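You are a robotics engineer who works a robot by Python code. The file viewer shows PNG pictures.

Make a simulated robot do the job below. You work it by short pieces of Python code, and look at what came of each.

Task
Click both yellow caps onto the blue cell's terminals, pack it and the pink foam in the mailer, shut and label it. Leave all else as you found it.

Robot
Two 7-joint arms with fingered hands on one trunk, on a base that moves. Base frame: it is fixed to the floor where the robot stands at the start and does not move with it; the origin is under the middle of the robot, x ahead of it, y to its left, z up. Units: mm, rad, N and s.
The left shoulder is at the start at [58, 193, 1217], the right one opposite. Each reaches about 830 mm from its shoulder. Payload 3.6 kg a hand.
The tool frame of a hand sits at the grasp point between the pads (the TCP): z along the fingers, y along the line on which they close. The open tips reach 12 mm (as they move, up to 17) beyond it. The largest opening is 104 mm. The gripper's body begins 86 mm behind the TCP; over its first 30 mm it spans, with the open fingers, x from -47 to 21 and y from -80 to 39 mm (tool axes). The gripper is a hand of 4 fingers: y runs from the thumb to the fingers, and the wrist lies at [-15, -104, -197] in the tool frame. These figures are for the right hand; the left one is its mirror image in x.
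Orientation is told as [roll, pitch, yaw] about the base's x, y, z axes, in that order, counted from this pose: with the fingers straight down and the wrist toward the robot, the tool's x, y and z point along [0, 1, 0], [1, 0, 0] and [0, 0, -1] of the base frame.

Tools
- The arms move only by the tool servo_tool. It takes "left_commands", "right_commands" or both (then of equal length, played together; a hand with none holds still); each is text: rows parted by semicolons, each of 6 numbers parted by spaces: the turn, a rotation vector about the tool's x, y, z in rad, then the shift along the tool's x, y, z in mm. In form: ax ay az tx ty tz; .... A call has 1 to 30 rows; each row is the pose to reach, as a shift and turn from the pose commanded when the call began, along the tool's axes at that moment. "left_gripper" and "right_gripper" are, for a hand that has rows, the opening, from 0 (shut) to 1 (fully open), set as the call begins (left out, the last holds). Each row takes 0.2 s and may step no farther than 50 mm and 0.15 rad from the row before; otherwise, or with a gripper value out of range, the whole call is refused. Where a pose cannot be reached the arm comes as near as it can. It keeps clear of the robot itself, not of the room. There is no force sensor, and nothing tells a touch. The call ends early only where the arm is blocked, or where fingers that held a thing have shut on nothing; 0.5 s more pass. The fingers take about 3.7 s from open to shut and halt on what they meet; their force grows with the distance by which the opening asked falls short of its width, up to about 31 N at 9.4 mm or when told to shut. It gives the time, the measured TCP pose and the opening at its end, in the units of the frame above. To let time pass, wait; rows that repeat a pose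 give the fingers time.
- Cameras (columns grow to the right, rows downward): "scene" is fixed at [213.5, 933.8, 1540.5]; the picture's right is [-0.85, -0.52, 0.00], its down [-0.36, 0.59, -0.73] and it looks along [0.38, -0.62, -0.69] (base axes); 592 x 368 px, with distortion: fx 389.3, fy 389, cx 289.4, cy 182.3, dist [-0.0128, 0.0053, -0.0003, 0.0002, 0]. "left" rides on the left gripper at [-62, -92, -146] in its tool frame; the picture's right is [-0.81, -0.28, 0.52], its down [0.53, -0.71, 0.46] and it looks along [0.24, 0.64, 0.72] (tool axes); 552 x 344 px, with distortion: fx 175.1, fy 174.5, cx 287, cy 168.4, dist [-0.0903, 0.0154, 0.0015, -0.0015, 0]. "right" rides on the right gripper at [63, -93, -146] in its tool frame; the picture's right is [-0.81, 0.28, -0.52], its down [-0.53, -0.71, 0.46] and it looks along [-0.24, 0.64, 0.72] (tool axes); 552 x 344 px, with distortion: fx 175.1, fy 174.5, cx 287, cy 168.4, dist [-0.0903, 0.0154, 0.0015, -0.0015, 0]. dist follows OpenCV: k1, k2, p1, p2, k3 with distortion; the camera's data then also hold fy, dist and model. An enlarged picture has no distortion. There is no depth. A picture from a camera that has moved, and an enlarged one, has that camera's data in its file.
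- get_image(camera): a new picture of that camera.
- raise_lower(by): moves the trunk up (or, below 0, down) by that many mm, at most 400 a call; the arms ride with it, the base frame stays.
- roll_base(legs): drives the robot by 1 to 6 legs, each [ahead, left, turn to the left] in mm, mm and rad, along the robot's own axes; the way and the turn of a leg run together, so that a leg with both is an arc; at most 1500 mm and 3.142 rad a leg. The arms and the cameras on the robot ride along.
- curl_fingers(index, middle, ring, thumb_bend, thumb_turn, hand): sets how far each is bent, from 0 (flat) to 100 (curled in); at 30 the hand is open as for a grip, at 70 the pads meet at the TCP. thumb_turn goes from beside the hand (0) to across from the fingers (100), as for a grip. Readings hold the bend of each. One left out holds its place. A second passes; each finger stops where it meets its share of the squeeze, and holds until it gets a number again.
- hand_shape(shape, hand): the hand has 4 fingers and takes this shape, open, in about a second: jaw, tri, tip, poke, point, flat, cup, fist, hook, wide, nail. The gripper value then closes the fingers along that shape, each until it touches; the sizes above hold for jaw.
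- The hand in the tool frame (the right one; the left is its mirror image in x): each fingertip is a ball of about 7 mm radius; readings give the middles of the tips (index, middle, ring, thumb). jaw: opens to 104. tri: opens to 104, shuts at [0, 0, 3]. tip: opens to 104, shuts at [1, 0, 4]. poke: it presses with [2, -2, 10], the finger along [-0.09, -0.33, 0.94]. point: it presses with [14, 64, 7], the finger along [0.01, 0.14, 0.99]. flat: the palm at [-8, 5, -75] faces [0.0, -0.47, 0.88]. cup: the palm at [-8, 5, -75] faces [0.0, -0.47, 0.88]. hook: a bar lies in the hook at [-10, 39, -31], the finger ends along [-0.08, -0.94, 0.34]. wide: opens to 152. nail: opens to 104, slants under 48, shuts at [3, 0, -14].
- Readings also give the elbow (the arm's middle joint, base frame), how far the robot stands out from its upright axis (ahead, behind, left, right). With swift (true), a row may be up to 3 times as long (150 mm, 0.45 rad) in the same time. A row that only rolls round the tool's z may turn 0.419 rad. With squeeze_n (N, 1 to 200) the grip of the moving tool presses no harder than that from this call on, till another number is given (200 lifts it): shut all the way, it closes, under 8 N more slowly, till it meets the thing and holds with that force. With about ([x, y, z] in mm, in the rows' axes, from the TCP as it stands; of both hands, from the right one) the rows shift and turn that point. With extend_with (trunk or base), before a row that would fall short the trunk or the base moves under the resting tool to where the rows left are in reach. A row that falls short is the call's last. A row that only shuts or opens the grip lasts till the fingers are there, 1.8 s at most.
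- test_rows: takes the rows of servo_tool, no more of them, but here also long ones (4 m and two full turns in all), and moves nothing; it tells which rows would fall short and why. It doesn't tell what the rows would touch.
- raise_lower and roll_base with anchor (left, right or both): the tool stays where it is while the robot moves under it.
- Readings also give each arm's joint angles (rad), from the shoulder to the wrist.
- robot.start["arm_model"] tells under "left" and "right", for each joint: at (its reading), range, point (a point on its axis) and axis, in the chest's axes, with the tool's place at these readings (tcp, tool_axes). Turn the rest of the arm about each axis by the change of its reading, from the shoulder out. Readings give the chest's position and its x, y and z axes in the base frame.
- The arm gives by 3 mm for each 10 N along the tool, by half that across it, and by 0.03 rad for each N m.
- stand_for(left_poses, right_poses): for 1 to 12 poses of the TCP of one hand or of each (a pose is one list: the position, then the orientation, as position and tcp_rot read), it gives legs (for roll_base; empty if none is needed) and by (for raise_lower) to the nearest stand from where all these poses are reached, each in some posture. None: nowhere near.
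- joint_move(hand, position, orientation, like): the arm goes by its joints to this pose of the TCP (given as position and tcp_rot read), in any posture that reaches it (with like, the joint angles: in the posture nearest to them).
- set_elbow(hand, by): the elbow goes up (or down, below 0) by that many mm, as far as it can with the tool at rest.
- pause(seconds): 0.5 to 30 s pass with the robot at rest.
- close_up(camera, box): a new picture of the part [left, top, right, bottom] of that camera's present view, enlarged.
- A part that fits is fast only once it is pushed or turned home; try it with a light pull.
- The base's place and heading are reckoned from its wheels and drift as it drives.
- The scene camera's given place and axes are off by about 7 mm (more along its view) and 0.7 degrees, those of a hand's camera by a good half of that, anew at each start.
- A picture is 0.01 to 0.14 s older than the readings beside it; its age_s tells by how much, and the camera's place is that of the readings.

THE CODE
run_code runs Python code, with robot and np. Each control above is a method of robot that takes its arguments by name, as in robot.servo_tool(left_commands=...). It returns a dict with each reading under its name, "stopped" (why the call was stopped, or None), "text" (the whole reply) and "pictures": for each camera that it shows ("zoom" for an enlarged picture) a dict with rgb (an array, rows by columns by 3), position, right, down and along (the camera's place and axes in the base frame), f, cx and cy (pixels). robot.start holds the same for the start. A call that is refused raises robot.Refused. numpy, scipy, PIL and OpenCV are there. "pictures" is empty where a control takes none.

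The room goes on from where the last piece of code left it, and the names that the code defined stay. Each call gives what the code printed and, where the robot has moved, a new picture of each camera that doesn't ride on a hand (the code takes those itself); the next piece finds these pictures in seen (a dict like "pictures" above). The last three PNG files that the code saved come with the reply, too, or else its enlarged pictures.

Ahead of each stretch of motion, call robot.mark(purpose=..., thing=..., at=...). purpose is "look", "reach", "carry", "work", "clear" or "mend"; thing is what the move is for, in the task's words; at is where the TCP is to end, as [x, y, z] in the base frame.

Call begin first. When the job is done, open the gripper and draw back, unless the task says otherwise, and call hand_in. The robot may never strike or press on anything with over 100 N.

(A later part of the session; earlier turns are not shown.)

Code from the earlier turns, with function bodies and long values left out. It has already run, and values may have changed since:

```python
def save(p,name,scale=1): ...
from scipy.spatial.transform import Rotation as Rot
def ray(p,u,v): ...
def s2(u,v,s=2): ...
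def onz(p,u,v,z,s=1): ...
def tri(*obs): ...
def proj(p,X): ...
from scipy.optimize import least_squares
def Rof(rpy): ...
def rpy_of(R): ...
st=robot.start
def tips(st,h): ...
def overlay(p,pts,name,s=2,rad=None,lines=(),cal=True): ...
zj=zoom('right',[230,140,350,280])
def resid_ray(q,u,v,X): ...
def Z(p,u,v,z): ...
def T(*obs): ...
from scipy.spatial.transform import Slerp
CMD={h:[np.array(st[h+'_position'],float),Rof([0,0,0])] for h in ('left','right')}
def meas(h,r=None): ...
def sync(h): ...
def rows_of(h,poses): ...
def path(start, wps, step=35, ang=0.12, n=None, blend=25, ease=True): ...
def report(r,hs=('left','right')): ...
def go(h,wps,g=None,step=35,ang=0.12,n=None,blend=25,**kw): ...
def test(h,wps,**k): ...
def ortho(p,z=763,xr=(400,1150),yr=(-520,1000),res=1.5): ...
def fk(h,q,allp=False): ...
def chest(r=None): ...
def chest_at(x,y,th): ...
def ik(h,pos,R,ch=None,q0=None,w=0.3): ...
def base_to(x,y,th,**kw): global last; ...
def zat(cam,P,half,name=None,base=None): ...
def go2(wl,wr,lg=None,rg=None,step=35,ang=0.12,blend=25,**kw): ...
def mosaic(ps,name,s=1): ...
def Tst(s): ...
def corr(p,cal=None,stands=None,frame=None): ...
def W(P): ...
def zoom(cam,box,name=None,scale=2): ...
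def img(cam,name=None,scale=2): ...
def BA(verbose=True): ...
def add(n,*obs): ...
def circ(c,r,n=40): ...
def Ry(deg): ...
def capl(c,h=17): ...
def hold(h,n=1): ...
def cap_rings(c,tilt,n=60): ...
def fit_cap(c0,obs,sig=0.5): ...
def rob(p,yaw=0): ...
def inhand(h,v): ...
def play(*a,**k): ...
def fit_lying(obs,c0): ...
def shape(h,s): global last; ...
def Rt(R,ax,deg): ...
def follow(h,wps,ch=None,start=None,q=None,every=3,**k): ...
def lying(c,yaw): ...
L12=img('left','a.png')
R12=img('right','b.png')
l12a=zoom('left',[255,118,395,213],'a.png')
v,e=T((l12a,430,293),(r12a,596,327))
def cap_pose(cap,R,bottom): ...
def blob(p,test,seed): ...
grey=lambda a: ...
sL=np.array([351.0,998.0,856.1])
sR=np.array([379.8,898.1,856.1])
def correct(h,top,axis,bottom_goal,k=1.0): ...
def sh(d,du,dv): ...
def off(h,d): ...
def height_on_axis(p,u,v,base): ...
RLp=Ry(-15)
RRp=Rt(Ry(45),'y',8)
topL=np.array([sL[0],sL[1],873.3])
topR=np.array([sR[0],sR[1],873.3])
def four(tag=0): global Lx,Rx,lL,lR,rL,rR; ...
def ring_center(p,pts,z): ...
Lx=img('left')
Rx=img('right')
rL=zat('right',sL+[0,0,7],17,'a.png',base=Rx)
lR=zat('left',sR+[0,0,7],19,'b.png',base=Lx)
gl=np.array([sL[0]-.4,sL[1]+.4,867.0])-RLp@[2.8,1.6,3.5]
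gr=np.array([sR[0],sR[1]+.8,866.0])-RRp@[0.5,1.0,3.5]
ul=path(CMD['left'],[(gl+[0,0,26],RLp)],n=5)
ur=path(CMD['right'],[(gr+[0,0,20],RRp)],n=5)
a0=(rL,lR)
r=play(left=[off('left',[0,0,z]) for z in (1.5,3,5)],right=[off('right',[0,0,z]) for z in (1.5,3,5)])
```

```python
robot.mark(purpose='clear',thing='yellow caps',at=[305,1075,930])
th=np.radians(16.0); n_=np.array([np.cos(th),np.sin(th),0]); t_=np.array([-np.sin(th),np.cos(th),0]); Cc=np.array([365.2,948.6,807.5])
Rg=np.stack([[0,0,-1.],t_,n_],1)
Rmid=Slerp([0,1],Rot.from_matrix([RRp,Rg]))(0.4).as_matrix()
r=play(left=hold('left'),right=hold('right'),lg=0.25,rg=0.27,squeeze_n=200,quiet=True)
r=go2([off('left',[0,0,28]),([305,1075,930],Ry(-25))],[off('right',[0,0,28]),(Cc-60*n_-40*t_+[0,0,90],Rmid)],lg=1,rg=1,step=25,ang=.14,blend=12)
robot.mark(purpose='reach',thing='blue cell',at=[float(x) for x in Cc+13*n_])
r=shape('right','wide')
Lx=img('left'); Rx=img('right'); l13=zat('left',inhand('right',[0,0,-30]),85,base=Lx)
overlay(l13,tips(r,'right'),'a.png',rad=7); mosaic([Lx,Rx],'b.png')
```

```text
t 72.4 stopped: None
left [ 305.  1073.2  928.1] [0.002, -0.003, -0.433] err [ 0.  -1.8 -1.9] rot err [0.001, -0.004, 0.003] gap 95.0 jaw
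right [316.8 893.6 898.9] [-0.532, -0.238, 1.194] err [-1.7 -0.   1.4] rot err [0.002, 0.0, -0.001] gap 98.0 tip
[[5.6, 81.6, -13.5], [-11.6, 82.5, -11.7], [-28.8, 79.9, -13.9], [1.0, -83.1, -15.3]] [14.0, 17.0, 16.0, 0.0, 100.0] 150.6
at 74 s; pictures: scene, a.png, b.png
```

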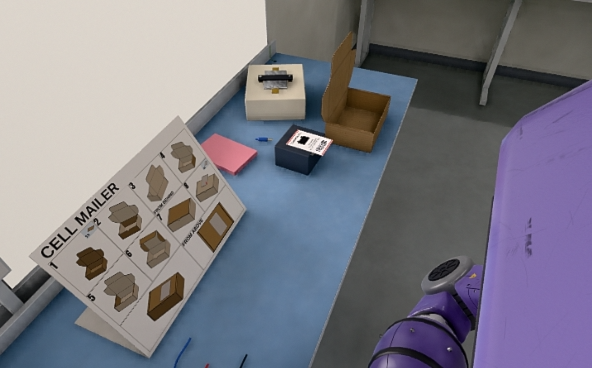

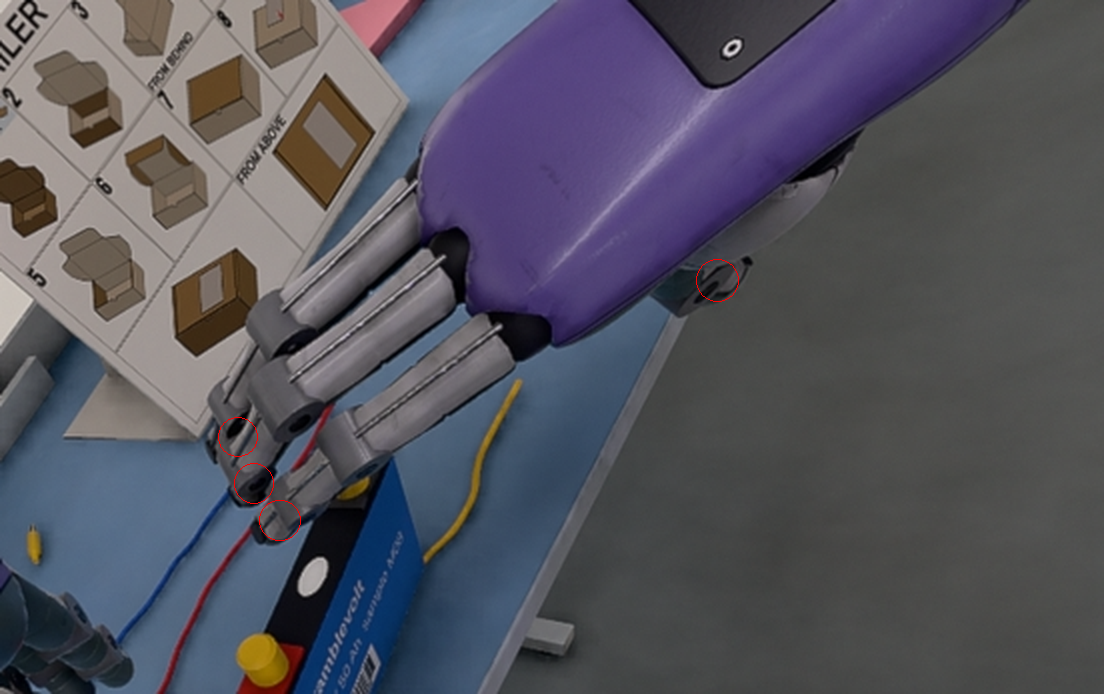

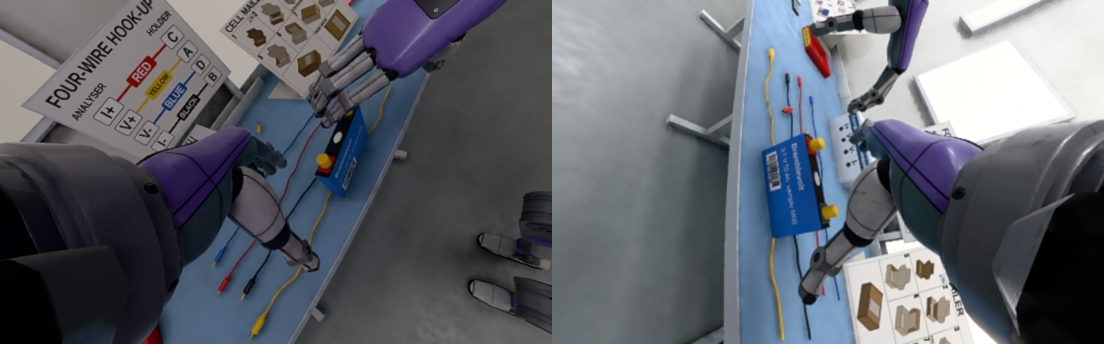

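```python
r13=zoom('right',[200,110,340,315],'a.png'); r13b=zoom('right',[200,125,300,240],'b.png')
l13b=zat('left',inhand('right',[5,70,-35]),35,'c.png',base=Lx)
def ontool(p,u,v,h,x):
    P,R=meas(h); o,d=ray(corr(p),*s2(u,v)); o=R.T@(o-P); d=R.T@d; return o+d*(x-o[0])/d[0]
```

```text
at 77 s; pictures: a.png, b.png, c.png
```

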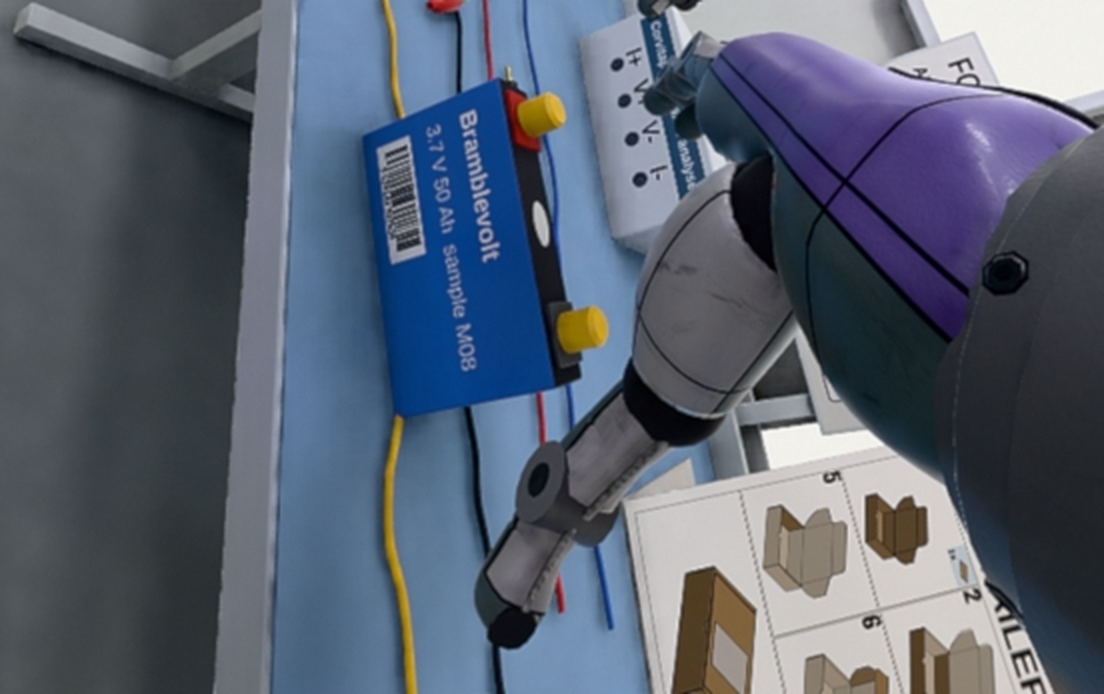

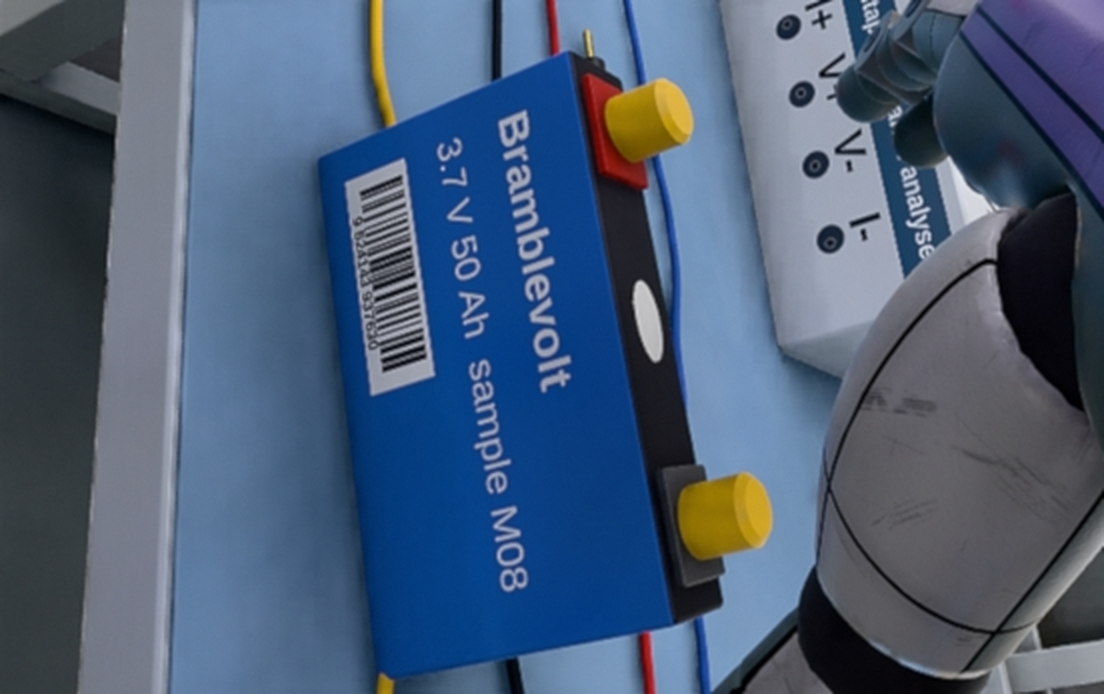

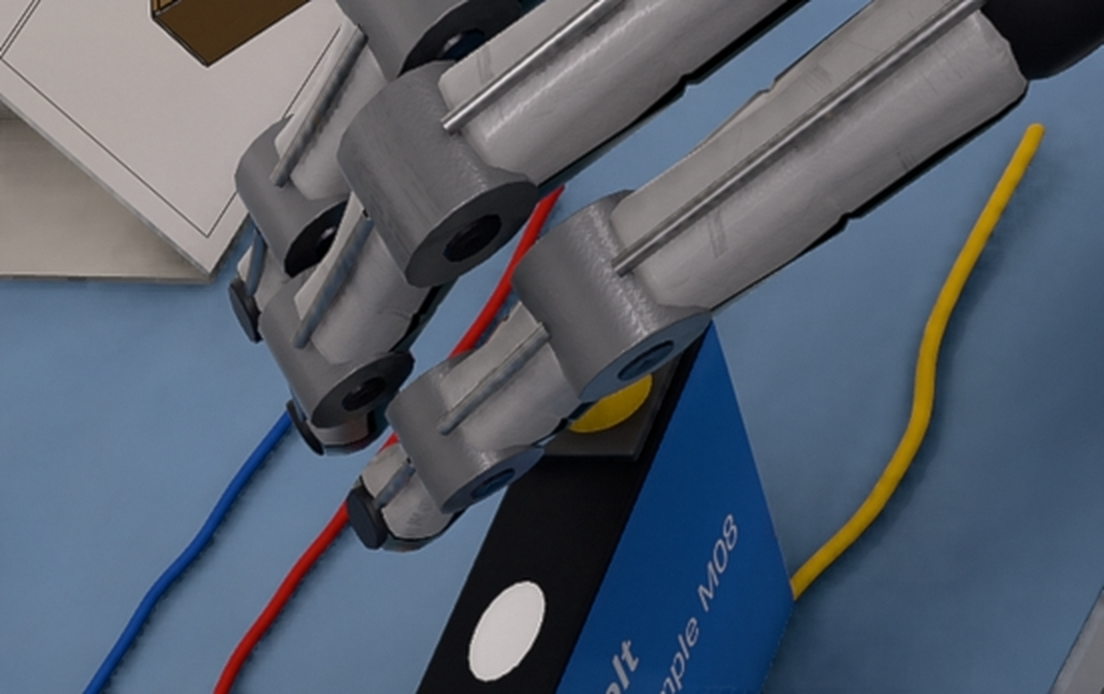

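```python
for x in (7,8,9,10): print('thumb IP',ontool(r13,539,480,'right',x))
print('thumb tip',ontool(r13,508,598,'right',1), 'MCP',ontool(r13,672,400,'right',3))
print('index DIP',ontool(l13b,492,482,'right',13),'PIP',ontool(l13b,646,360,'right',15))
print('middle DIP',ontool(l13b,364,394,'right',-4.5),'PIP',ontool(l13b,472,238,'right',-2.5))
bl=Z(r13b,318,160,761.5); br=Z(r13b,377,672,761.5); br2=Z(r13,397,416,761.5); print(bl,br,br2,np.linalg.norm(bl-br))
def onplane(p,u,v,P0,n):
    o,d=ray(corr(p),*s2(u,v)); return o+d*((P0-o)@n)/(d@n)
F=[onplane(r13b,u,v,Cc-13.25*n_,n_) for u,v in [(318,160),(378,678),(672,626),(568,52)]]
print([( round((f-Cc)@t_,1),round(f[2],1)) for f in F])
```

```text
thumb IP [  7.  -64.1 -30.1]
thumb IP [  8.  -64.7 -32.6]
thumb IP [  9.  -65.3 -35. ]
thumb IP [ 10.  -65.8 -37.5]
thumb tip [  1.  -84.1 -20.1] MCP [  3.  -51.6 -67.6]
index DIP [ 13.   77.5 -25.7] PIP [ 15.   63.5 -47. ]
middle DIP [ -4.5  86.3 -27.3] PIP [ -2.5  77.5 -57.8]
[ 333.9 1017.6  761.5] [373.4 878.3 761.5] [375.2 877.5 761.5] 144.79523106860583
[(np.float64(73.7), np.float64(763.7)), (np.float64(-71.2), np.float64(763.3)), (np.float64(-72.2), np.float64(851.5)), (np.float64(73.7), np.float64(852.1))]
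at 77 s; pictures: none, as the robot has not moved
```

```python
print('yellow end',Z(l13b,1036,128,763),'black end',Z(L12,719,183,763),'red',Z(L12,664,203,763))
E=[Z(l12a,1085,0,761.5),Z(l12a,628,690,761.5),Z(r13,296,0,761.5),Z(r13,272,690,761.5),Z(l13,684,318,761.5),Z(l13,478,692,761.5),Z(L12,940,0,761.5),Z(R12,738,688,761.5)]
tb=np.radians(8.9); N=np.array([np.cos(tb),np.sin(tb),0]); Tt=np.array([-np.sin(tb),np.cos(tb),0])
print([(round(e@N,1),round(e@Tt)) for e in E])
p_,R_=meas('right',st); o,d=ray(corr(zj,frame=0),*s2(419,490)); o=R_.T@(o-p_); d=R_.T@d; print('thumb IP at 104',o+d*(9-o[0])/d[0])
Rtop=Ry(16); Rflat=Rt(Ry(8.9),'x',-90); print(Rflat.round(2).tolist())
pg=Cc+[0,0,45.5-9]
pf=(447-16)*N+610*Tt+[0,0,775]
test('right',[(pg+[0,0,40],Rtop),(pg,Rtop),(pg+[0,0,20],Rtop),(pf+95*N+[0,0,85],Ry(8.9)),(pf+25*N+[0,0,60],Rt(Ry(8.9),'x',-45)),(pf,Rflat),(pf-35*N,Rflat)],ang=.14)
```

```text
yellow end [396.6 739.5 763. ] black end [465.6 719.4 763. ] red [517.  773.4 763. ]
[(np.float64(446.9), 696), (np.float64(446.5), 933), (np.float64(445.4), 1017), (np.float64(446.7), 727), (np.float64(438.9), 625), (np.float64(445.5), 877), (np.float64(446.6), 296), (np.float64(439.6), 619)]
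thumb IP at 104 [  9.  -53.3 -17.6]
[[-0.15, 0.0, 0.99], [0.99, 0.0, 0.15], [0.0, 1.0, -0.0]]
every row is in reach
right fingertips at the last pose, as now bent (base frame): [[282.0, 668.0, 858.0], [285.0, 651.0, 858.0], [284.0, 635.0, 859.0], [281.0, 662.0, 691.0]]
at 79 s; pictures: scene
```

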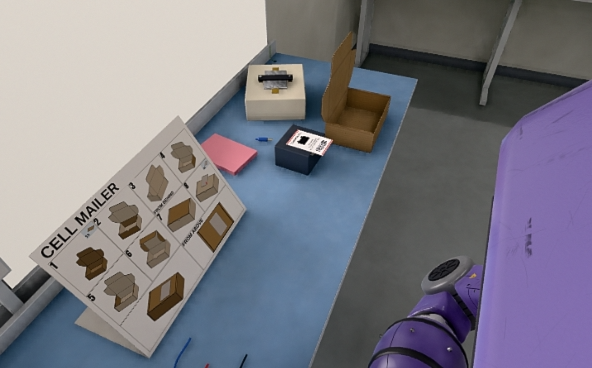

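```python
pg=np.array([365.0,949.2,843.5])
test('left',[(467*N+570*Tt+[0,0,900],Ry(8.9)),(467*N+570*Tt+[0,0,774],Rt(Ry(8.9),'x',-4))])
robot.mark(purpose='reach',thing='blue cell',at=[float(x) for x in pg])
r=go('right',[(pg+[0,0,62],Rtop),(pg+[0,0,35],Rtop)],g=0.32,step=25,ang=.12,blend=12)
print(r['right_fingertips'])
Lx=img('left'); Rx=img('right'); a=zat('left',pg+[0,0,10],55,base=Lx); b=zat('right',pg+[0,0,10],65,base=Rx); mosaic([a,b],'a.png')
lv=zat('left',v,22,base=Lx); rv=zat('right',v,22,base=Rx); mosaic([lv,rv],'b.png')
```

```text
left hand would fall short: row 7, 8, 9, 10, 11, 12, 13, 14, 15, 16, 17, 18 (row 7: the arm would meet the other arm; short by 11.0 mm and 0.017 rad; no clear posture reaches the last pose from here; it does with the base -71.0 mm ahead and -71.0 to the left and the trunk moved by -150.0; it does with the tool turned by [-0.314, -0.419, -0.017] rad about the base axes; with extend_with the robot looks for a place from which the rows are in reach)
left fingertips at the last pose, as now bent (base frame): [[431.0, 638.0, 774.0], [430.0, 655.0, 774.0], [428.0, 672.0, 777.0], [315.0, 626.0, 767.0]]
t 84.1 stopped: None
right [363.8 948.5 879.4] [0.003, -0.002, 0.283] err [-1.2 -0.7  0.9] rot err [0.003, -0.001, 0.004] gap 48.9 wide
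[[6.2, 31.3, 3.7], [-11.5, 30.7, 3.6], [-26.9, 32.6, -0.3], [-0.1, -32.9, 3.2]]
at 86 s; pictures: scene, a.png, b.png
```

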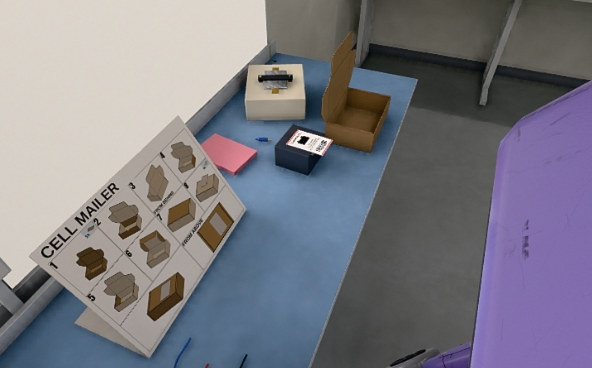

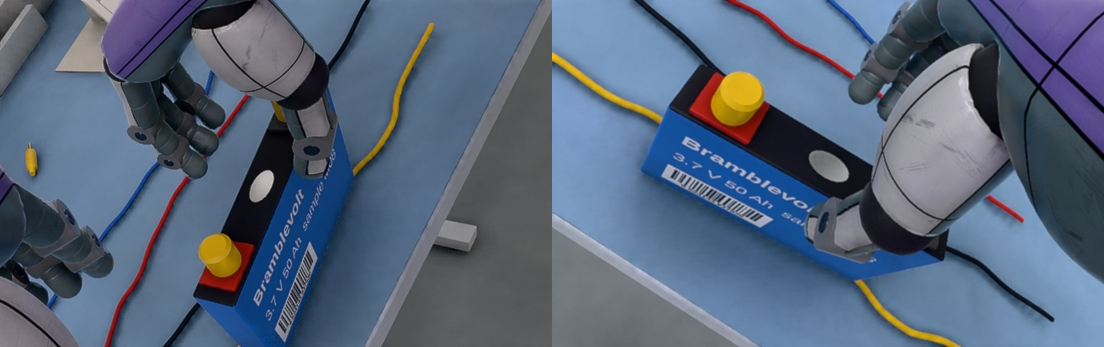

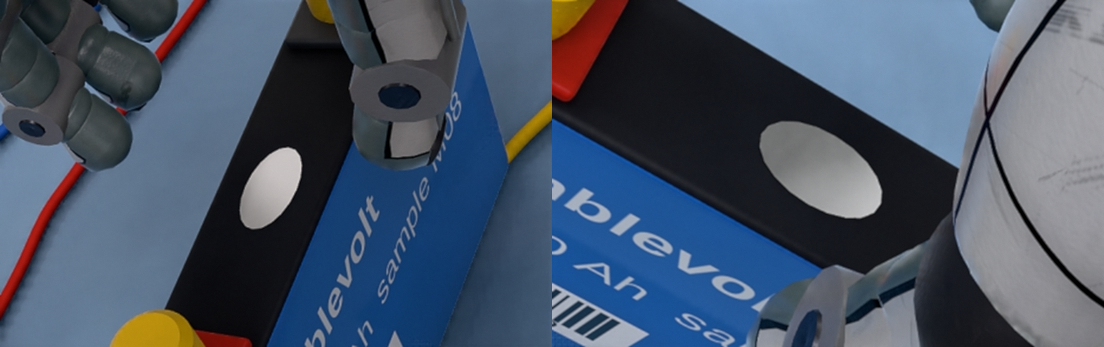

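```python
v3,e=tri((corr(lv),272,188),(corr(rv),821-552,170)); print(v3,e)
pg=np.array([v3[0],v3[1],842.5])+2.5*t_+[0.8,0.5,0]
r=go('right',[(pg,Rtop)],step=15)
r=play(right=hold('right',2),rg=0.115,squeeze_n=200); print(r['right_fingertips'])
robot.mark(purpose='carry',thing='blue cell',at=[338,630,775])
r=play(right=[off('right',[0,0,z]) for z in (3,8,14)]); print(r['right_fingertips'])
Lx=img('left'); Rx=img('right'); l14=zat('left',pg+[0,0,-15],55,'a.png',base=Lx); r14=zat('right',pg+[0,0,-10],70,'b.png',base=Rx)
```

```text
[365.4 949.6 850.7] [0.4, 0.4]
t 89.0 stopped: None
right [364.7 953.  842.9] [0.003, -0.002, 0.284] err [-0.8  0.5  0.4] rot err [0.003, -0.001, 0.005] gap 49.0 wide
t 90.7 stopped: None
right [365.1 952.8 842.6] [0.004, -0.002, 0.287] err [-0.4  0.3  0.1] rot err [0.004, -0.001, 0.008] gap 21.0 wide
[[5.4, 17.0, 3.3], [-10.9, 17.9, 4.2], [-27.8, 16.8, 0.0], [0.0, -19.5, 2.8]]
t 92.1 stopped: None
right [365.3 953.8 858. ] [0.003, -0.001, 0.284] err [-0.2  1.3  1.5] rot err [0.003, -0.0, 0.005] gap 20.9 wide
[[5.4, 17.0, 3.3], [-10.9, 17.9, 4.2], [-27.6, 18.0, 1.1], [1.1, -20.0, 3.1]]
at 93 s; pictures: scene, a.png, b.png
```

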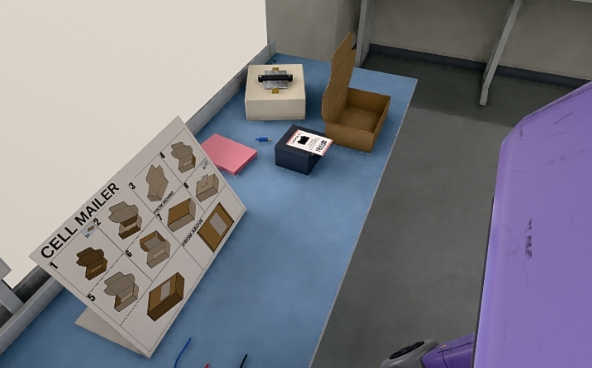

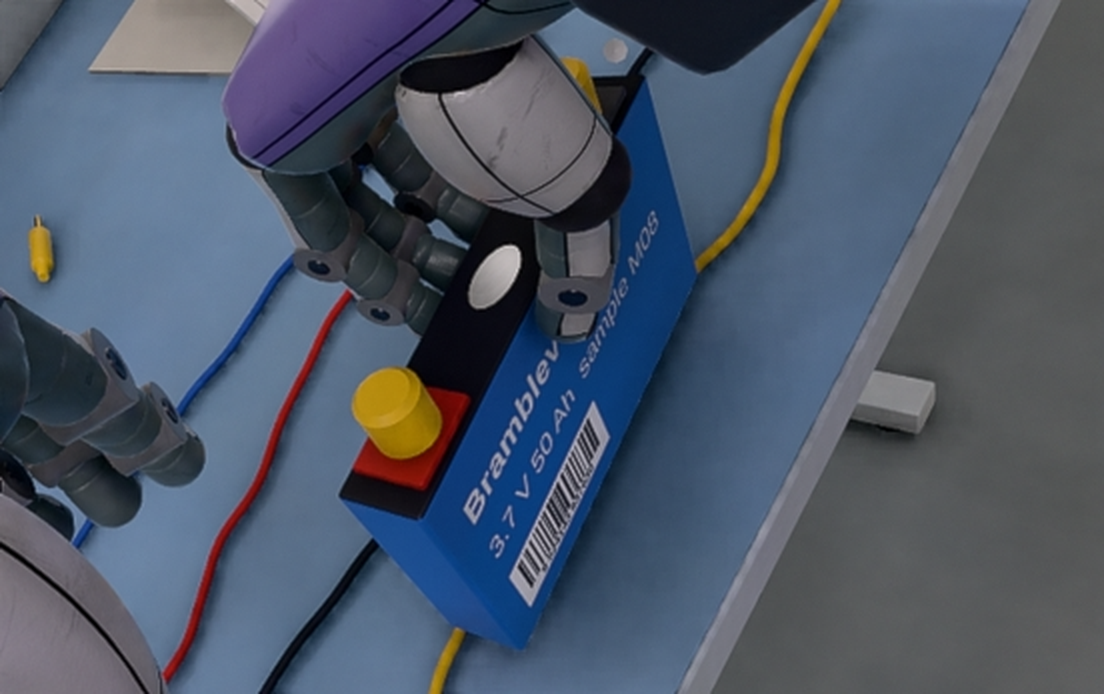

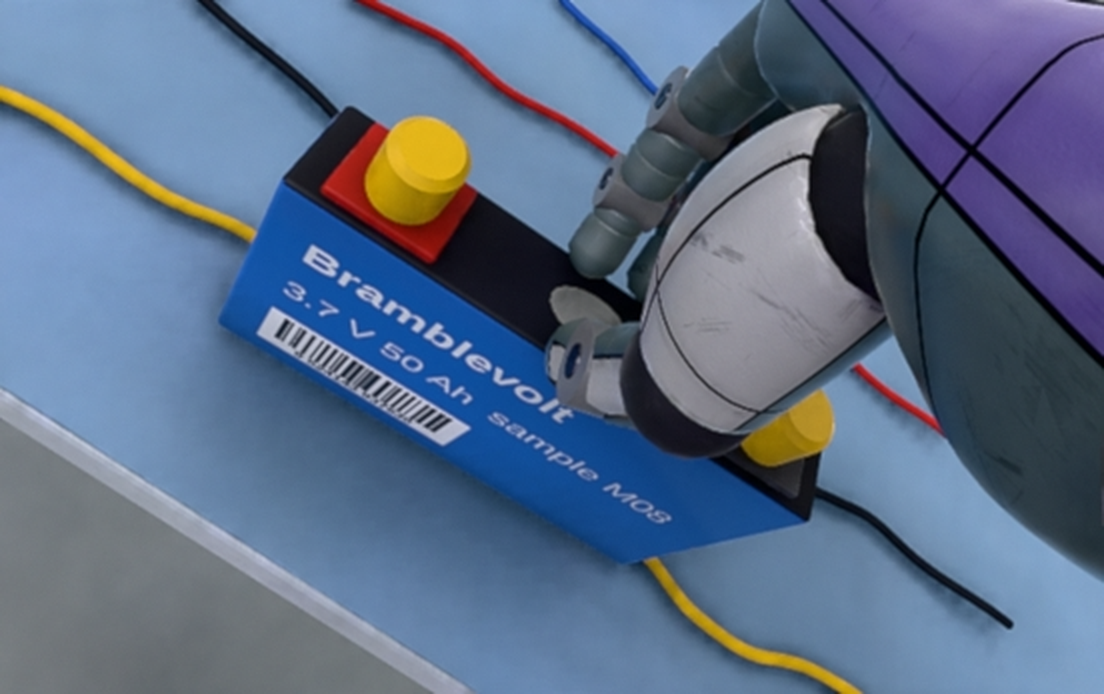

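```python
# cell frame: a along length (to red end), b thickness (away from label), c up
def cellpts(L,H,Tk):
    return {'tfl':[L/2,-Tk/2,H/2-1],'bfl':[L/2,-Tk/2,-H/2],'bfr':[-L/2,-Tk/2,-H/2],'tfr':[-L/2,-Tk/2,H/2-1],'tbl':[L/2,Tk/2,H/2-1],'tbr':[-L/2,Tk/2,H/2-1],'bbl':[L/2,Tk/2,-H/2],'bbr':[-L/2,Tk/2,-H/2],'capl':[52,0,H/2+20],'capr':[-52,0,H/2+20],'vent':[0,0,H/2]}
def fit_cell(obs,c0,M0,dims=None):
    qs=[corr(p) for p,_ in obs]
    def f(x):
        M=Rot.from_rotvec(x[3:6]).as_matrix()@M0; P=cellpts(*(dims if dims is not None else x[6:9])); r=[]
        for i,(q,(p,d)) in enumerate(zip(qs,obs)):
            for k,(u,v) in d.items(): r+=resid_ray(q,u,v,x[:3]+M@P[k]+x[9+3*i:12+3*i])
        return np.concatenate([np.array(r)/.4,x[9:]/.7,(x[6:9]-[146,91,26])/10])
    s=least_squares(f,np.concatenate([c0,[0,0,0],[146,91,26],np.zeros(3*len(obs))]))
    M=Rot.from_rotvec(s.x[3:6]).as_matrix()@M0
    print('centre',s.x[:3],'rot',np.degrees(s.x[3:6]),'dims',s.x[6:9],'rms',np.sqrt(np.mean(s.fun**2)).round(2)); return s.x[:3],M,s.x[6:9]
M0=np.stack([t_,n_,[0,0,1]],1)
cC,MC,DIM=fit_cell([(r14,{'tfl':(284,179),'bfl':(219,322),'bfr':(624,566),'tfr':(809,521),'tbl':(346,106),'capl':(427,148)}),(l14,{'tfl':(420,521),'bfl':(524,651),'bfr':(697,279),'tfr':(644,76),'tbl':(339,496),'capl':(388,397),'vent':(495,277)})],Cc+[0,0,14],M0)
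p,R=meas('right'); cellR=(R.T@(cC-p),R.T@MC); print(cellR[0],cellR[1].round(3).tolist())
```

```text
centre [361.9 951.3 814.5] rot [ 0.5  0.2 -3.3] dims [144.6  93.4  24. ] rms 2.16
[-1.6 -4.  43.5] [[0.998, -0.062, -0.007], [0.062, 0.998, 0.002], [-0.007, 0.002, -1.0]]
at 93 s; pictures: none, as the robot has not moved
```

```python
print(T((l14,495,277),(r14,586,311)),T((l14,388,397),(r14,427,148)),T((l14,524,651),(r14,219,322)),T((l14,697,279),(r14,624,566)),T((l14,420,521),(r14,284,179)),T((l14,644,76),(r14,809,521)))
rr=robot.get_image(camera='right'); print(rr['text'])
Lx=img('left'); Rx=img('right'); l15=zat('left',pg+[0,0,-15],55,'a.png',base=Lx); r15=zat('right',pg+[0,0,-10],70,'b.png',base=Rx)
```

```text
(array([342.5, 961. , 889.6]), [2.0, 2.0]) (array([ 339.8, 1001.5,  896.2]), [2.6, 2.6]) (array([ 331.1, 1019.3,  777.1]), [1.2, 1.2]) (array([352.4, 891.4, 794.9]), [0.9, 0.9]) (array([ 329.3, 1017.8,  870.6]), [2.1, 2.1]) (array([321.4, 923.3, 921. ]), [1.1, 1.1])
taken
at 97 s; pictures: a.png, b.png
```

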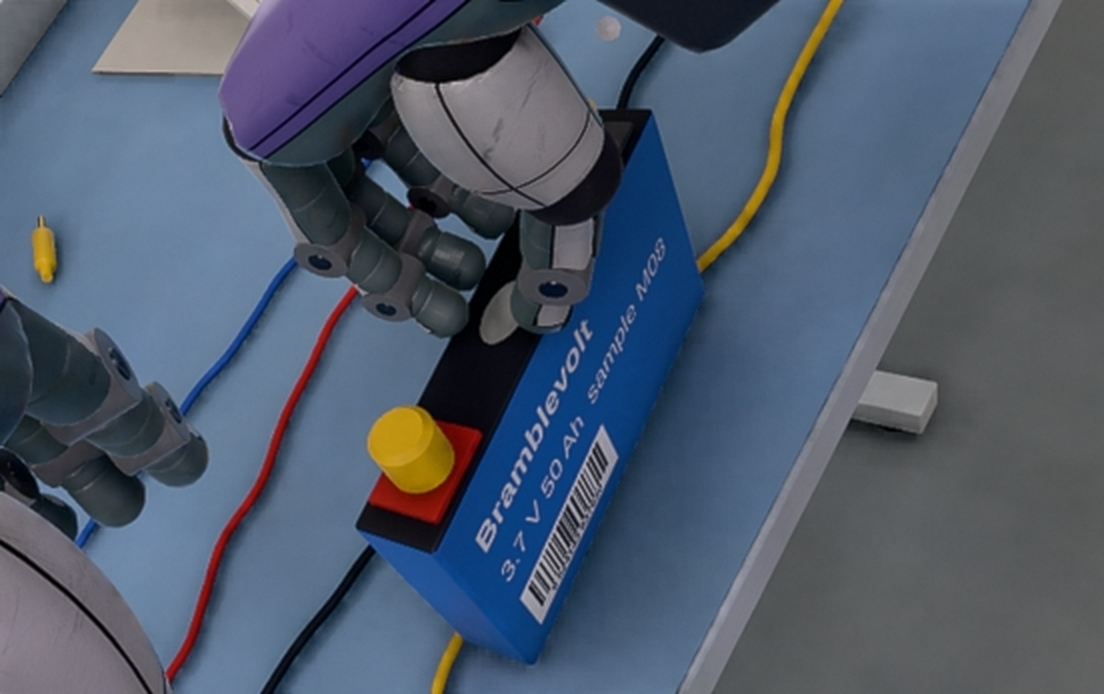

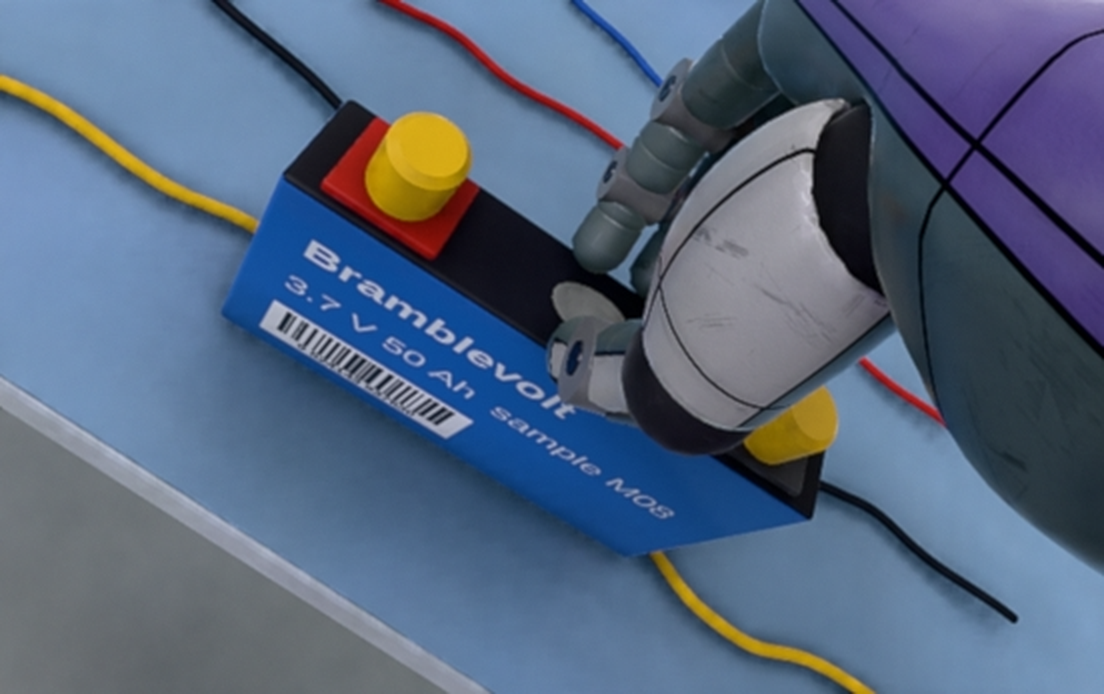

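```python
cC,MC,DIM=fit_cell([(r15,{'tfl':(284,174),'bfl':(221,314),'bfr':(628,558),'tfr':(811,519),'tbl':(347,99),'capl':(428,144)}),(l15,{'tfl':(433,555),'bfl':(533,666),'bfr':(705,296),'tfr':(651,110),'tbl':(355,528),'capl':(401,435)})],Cc,M0)
c_,M_,_=fit_cell([(l14,{'tfl':(420,521),'bfl':(524,651),'bfr':(697,279),'tfr':(644,76),'tbl':(339,496),'capl':(388,397),'vent':(495,277)})],Cc+[0,0,14],M0,DIM)
c_,M_,_=fit_cell([(l15,{'tfl':(433,555),'bfl':(533,666),'bfr':(705,296),'tfr':(651,110),'tbl':(355,528),'capl':(401,435)})],Cc,M0,DIM)
print(rr.keys()); print(R14 if False else '', r14['position'],r15['position'],l14['position'],l15['position'])
```

```text
centre [361.9 952.6 808. ] rot [-0.2  0.2 -3.6] dims [145.9  91.2  24.5] rms 0.88
centre [362.2 950.6 819.5] rot [ 1.8  1.2 -2.6] dims [146.  91.  26.] rms 0.78
centre [361.4 952.7 808.4] rot [ 0.1  0.4 -3.4] dims [146.  91.  26.] rms 0.64
dict_keys(['stopped', 'text', 'taken', 'pictures'])
 [ 256.2  986.9 1007.7] [ 256.6  987.7 1007.4] [ 194.9 1056.6 1074.6] [ 194.2 1056.5 1074.7]
at 97 s; pictures: none, as the robot has not moved
```

```python
robot.mark(purpose='mend',thing='blue cell',at=[361,957,835])
Rtop=Ry(12.6); pg=np.array([cC[0],cC[1],835.0])+4*MC[:,0]+[0.8,0,0]
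r=play(right=hold('right'),rg=0.25,quiet=True)
r=go('right',[(pg,Rtop)],step=12)
r=play(right=hold('right',2),rg=0,squeeze_n=200); print(r['right_fingertips'])
r=play(right=[off('right',[0,0,z]) for z in (2,5,8)]); print(r['right_fingertips'])
Rx=img('right'); u,v_=proj(corr(Rx),pg+[0,0,0])[0]; bx=[u-112,v_-70,u+112,v_+70]
seq=[zoom('right',bx) for i in range(4)]
yel=lambda a:(a[...,0]>110)&(a[...,1]>90)&(a[...,2]<70)
for p in seq:
    print(blob(p,yel,proj(corr(p),cC+MC@[52,0,58]+[0,0,6])[0]))
save(seq[-1],'a.png',2); l16=zat('left',pg+[0,0,-15],55,'b.png')
```

```text
t 99.1 stopped: None
right [362.3 958.6 856. ] [0.005, 0.002, 0.222] err [ 0.4  2.1 21. ] rot err [0.004, 0.003, 0.002] gap 38.9 wide
t 104.6 stopped: None
right [357.6 957.  838.6] [-0.001, 0.01, 0.226] err [-4.3  0.5  3.6] rot err [-0.003, 0.01, 0.006] gap 44.7 wide
[[6.3, -1.2, 1.8], [-11.0, 5.9, 2.5], [-27.3, -0.1, 0.1], [-3.1, -60.4, 0.9]]
t 105.8 stopped: None
right [359.3 957.6 844.6] [-0.002, 0.004, 0.224] err [-2.6  1.1  1.6] rot err [-0.003, 0.003, 0.004] gap 43.7 wide
[[6.3, -1.2, 1.8], [-11.0, 5.9, 2.5], [-27.3, -0.1, 0.1], [-1.6, -54.0, 3.6]]
(array([557.8, 343.2]), np.int32(185899))
(array([557.8, 343.1]), np.int32(185905))
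(array([557.9, 343.4]), np.int32(186032))
(array([557.9, 343.4]), np.int32(186030))
at 108 s; pictures: scene, a.png, b.png
```

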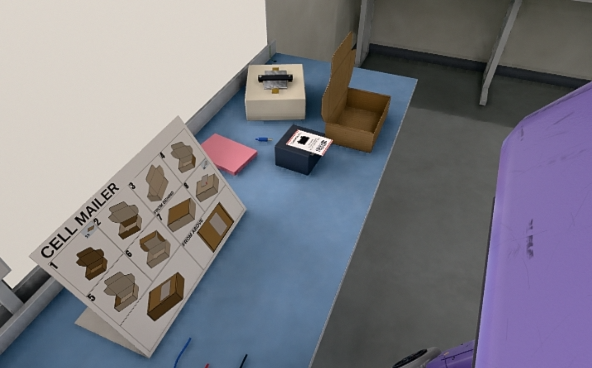

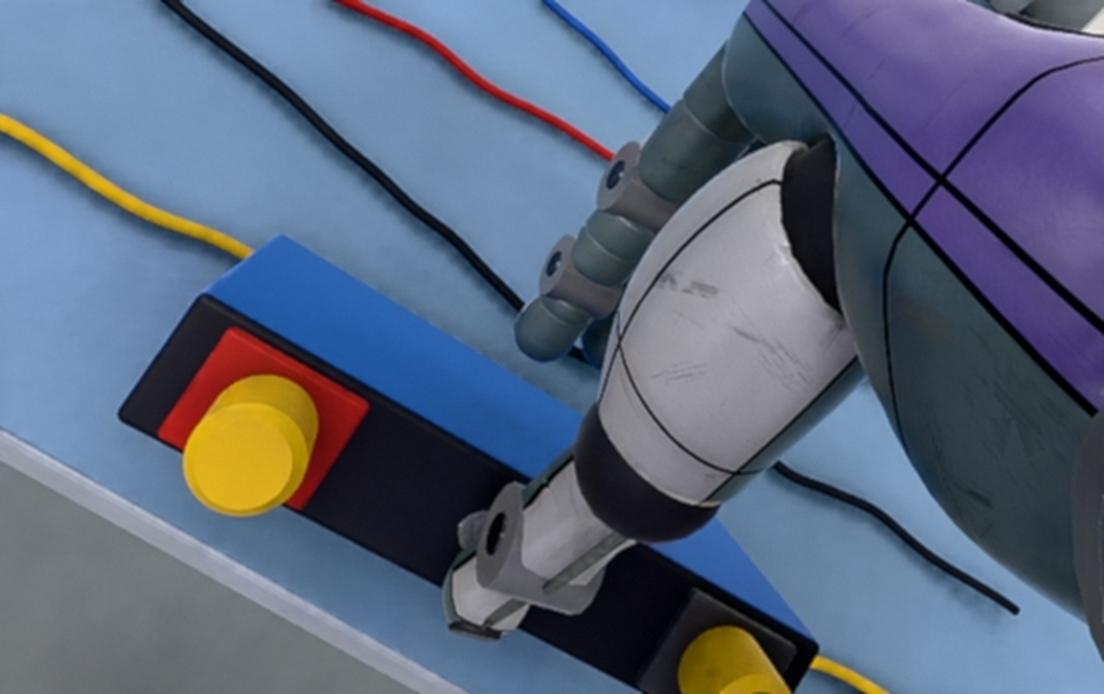

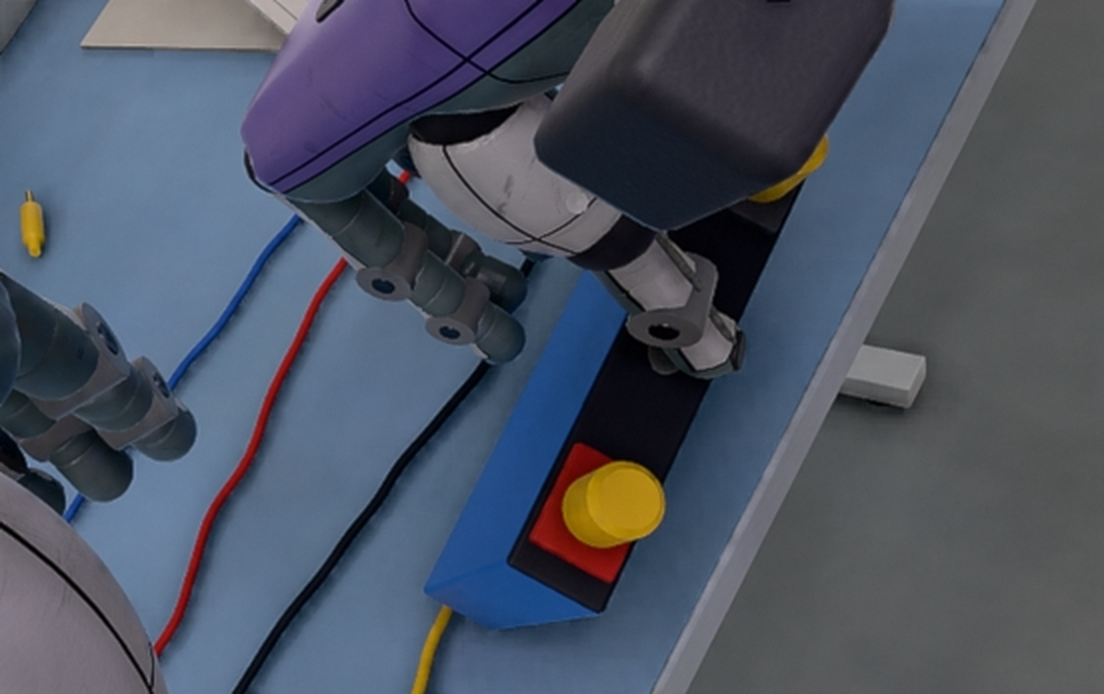

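```python
tc,nc=MC[:,0].copy(),MC[:,1].copy(); tc[2]=nc[2]=0; C0c=np.array([cC[0],cC[1],0])
c_,M_,_=fit_cell([(seq[-1],{'tfl':(117,415),'tbl':(204,293),'bbl':(281,234),'tbr':(818,644),'capl':(243,463)}),(l16,{'tfl':(602,615),'tbl':(508,562),'bbl':(423,591),'bfl':(492,631),'capl':(625,501)})],cC-20*nc,Rot.from_rotvec(-tc*.5).as_matrix()@MC,DIM)
P={k:c_+M_@np.array(x) for k,x in cellpts(*DIM).items()}
loc=lambda X:np.array([(X-C0c)@tc,(X-C0c)@nc,X[2]])
for k in ('tfl','bfl','tbl','bbl','tfr','bfr'): print(k,loc(P[k]))
a,b=loc(P['bfl']),loc(P['tfl']); nf=a[1]+(b[1]-a[1])*(822-a[2])/(b[2]-a[2]); te=b[0]; print('front at 822',nf)
assert -65<nf<-30 and 60<te<85
Rgd=Rt(Ry(12.6),'y',-58); print(Rgd[:,2])
assert Rgd[:,2]@tc<-.8
at_=lambda t,n,z:C0c+t*tc+n*nc+[0,0,z]
robot.mark(purpose='mend',thing='blue cell',at=[float(x) for x in at_(te-14,nf+22,820)])
r=go('left',[(at_(te+45,nf+22,850),Rgd),(at_(te-14,nf+22,820),Rgd)],g=1,step=25,ang=.14,blend=10)
print([loc(x) for x in tips(r,'left')],[loc(x) for x in tips(r,'right')])
Rx=img('right'); Lx=img('left')
r17=zat('right',at_(55,-35,830),75,'a.png',base=Rx); l17=zat('left',at_(55,-35,820),70,'b.png',base=Lx)
```

```text
centre [341.8 948.4 804.8] rot [ 2.2 -8.4 -0.7] dims [146.  91.  26.] rms 0.95
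tfl [ 73.5 -56.3 833.4]
bfl [ 73.1  -1.8 761.4]
tbl [ 73.2 -36.7 848.1]
bbl [ 72.8  17.7 776.2]
tfr [-72.4 -58.2 832.7]
bfr [-72.8  -3.8 760.7]
front at 822 -47.67093671558057
[ 0.2 -0.8 -0.5]
t 110.9 stopped: None
left [ 323.5 1004.5  819.5] [-1.014, -0.001, 0.224] err [-0.6 -0.8 -0.5] rot err [-0.001, -0.001, 0.004] gap 95.0 jaw
[array([ 53.6,  32.2, 822.8]), array([ 62.2,  32.8, 808.6]), array([ 74.4,  34. , 795.5]), array([ 57. , -86. , 818.9])] [array([ 11.8,  -2.7, 842.8]), array([ -5.5,   4.6, 842.1]), array([-21.8,  -1.3, 844.6]), array([  3.4, -55.4, 841.2])]
at 112 s; pictures: scene, a.png, b.png
```

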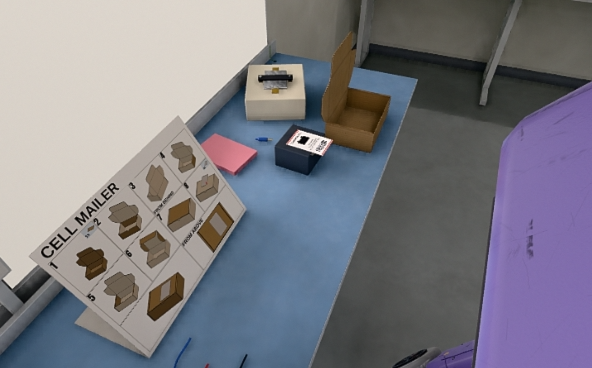

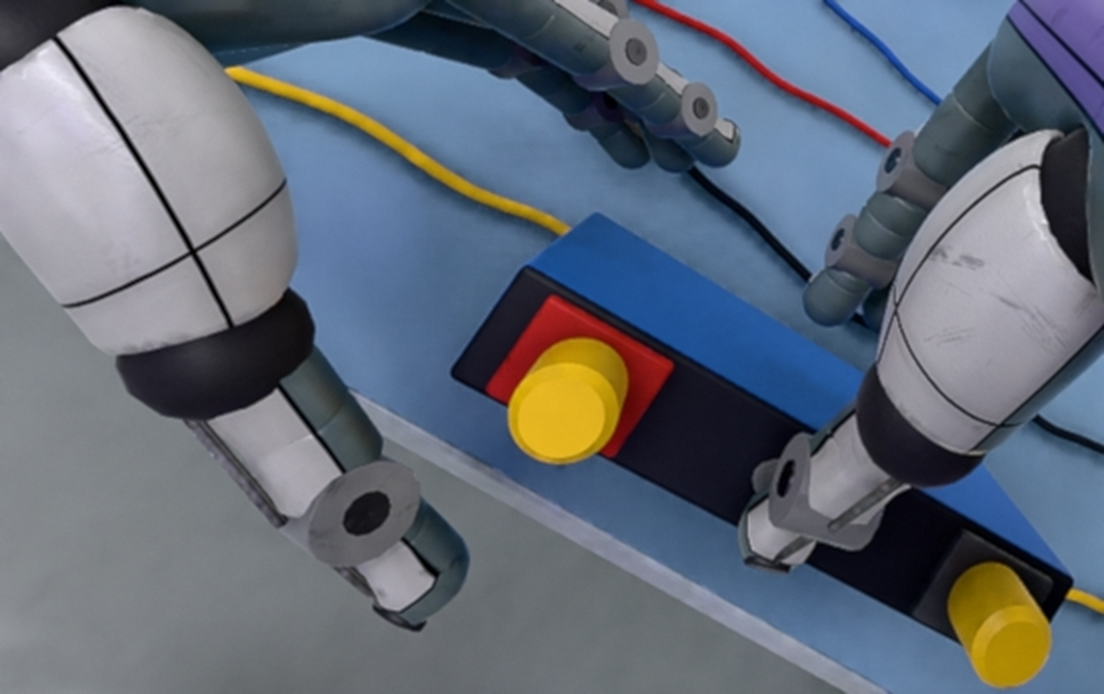

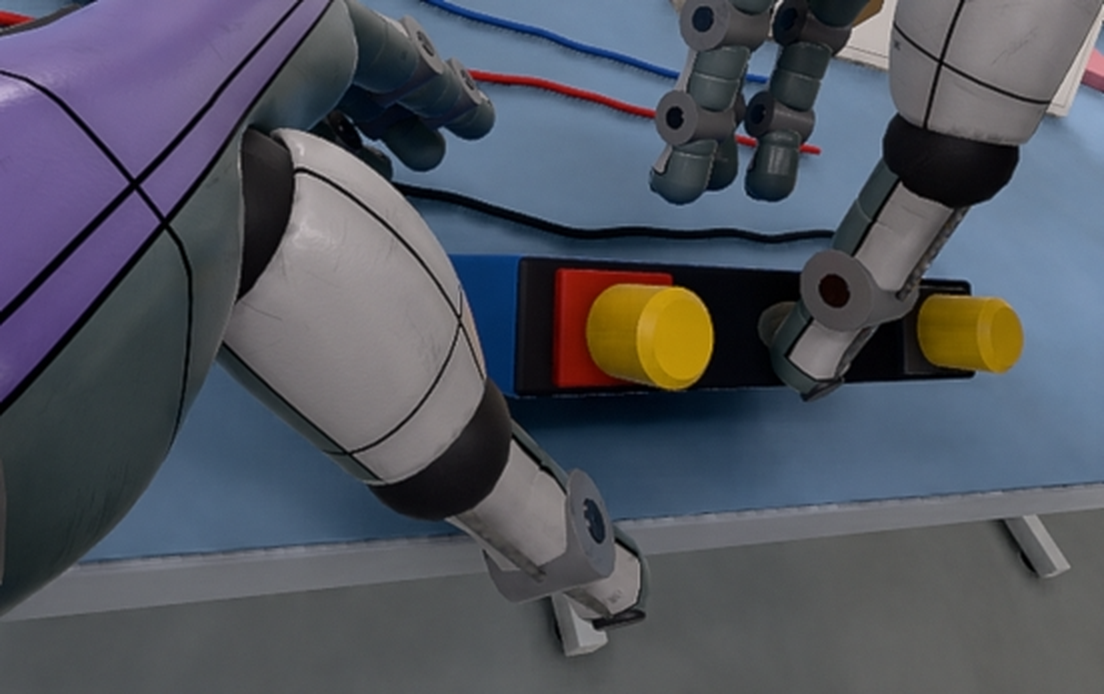

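```python
piv=(P['bfl']+P['bfr'])/2; tc2=M_[:,0].copy(); tc2[2]=0; tc2/=np.linalg.norm(tc2); tilt=np.arccos(M_[2,2]); print(np.degrees(tilt))
Q=Rot.from_rotvec(-tc2*tilt).as_matrix(); print(Q@[0,0,1],M_[:,2])
Rl2=Q@Rt(Ry(np.degrees(np.arctan2(-tc2[0],tc2[1]))),'y',-58)
pl2=c_+M_@[54,0,62-45.6]+Rl2@[0,1,0]
test('left',[(pl2,Rl2)])
r=go('left',[(pl2,Rl2)],step=12,ang=.13)
assert np.linalg.norm(meas('left')[0]-pl2)<4
r=play(left=hold('left'),lg=0.15,squeeze_n=200)
if r['left_finger_gap']>26: r=play(left=hold('left',4))
print([(M_.T@(x-c_)) for x in tips(r,'left')])
Rx=img('right'); Lx=img('left')
r17=zat('right',at_(55,-35,830),75,'a.png',base=Rx); l17=zat('left',at_(55,-35,820),70,'b.png',base=Lx)
```

```text
37.09817025613198
[-0.6 -0.1  0.8] [-0.6 -0.1  0.8]
every row is in reach
left fingertips at the last pose, as now bent (base frame): [[366.0, 1002.0, 855.0], [374.0, 1013.0, 844.0], [380.0, 1026.0, 835.0], [277.0, 988.0, 781.0]]
t 116.0 stopped: None
left [321.2 999.5 817.4] [-1.015, -0.644, 0.207] err [-0.9  0.1 -1.4] rot err [-0.003, 0.003, 0.003] gap 95.0 jaw
t 118.2 stopped: None
left [321.7 999.4 817.6] [-1.013, -0.648, 0.204] err [-0.4 -0.  -1.2] rot err [-0.0, -0.001, 0.001] gap 19.2 jaw
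[array([48.1, 17.4, 19.4]), array([56.6, 17.9,  4.3]), array([69.1, 18.8, -8.3]), array([ 51.4, -18.9,  13. ])]
at 120 s; pictures: scene, a.png, b.png
```

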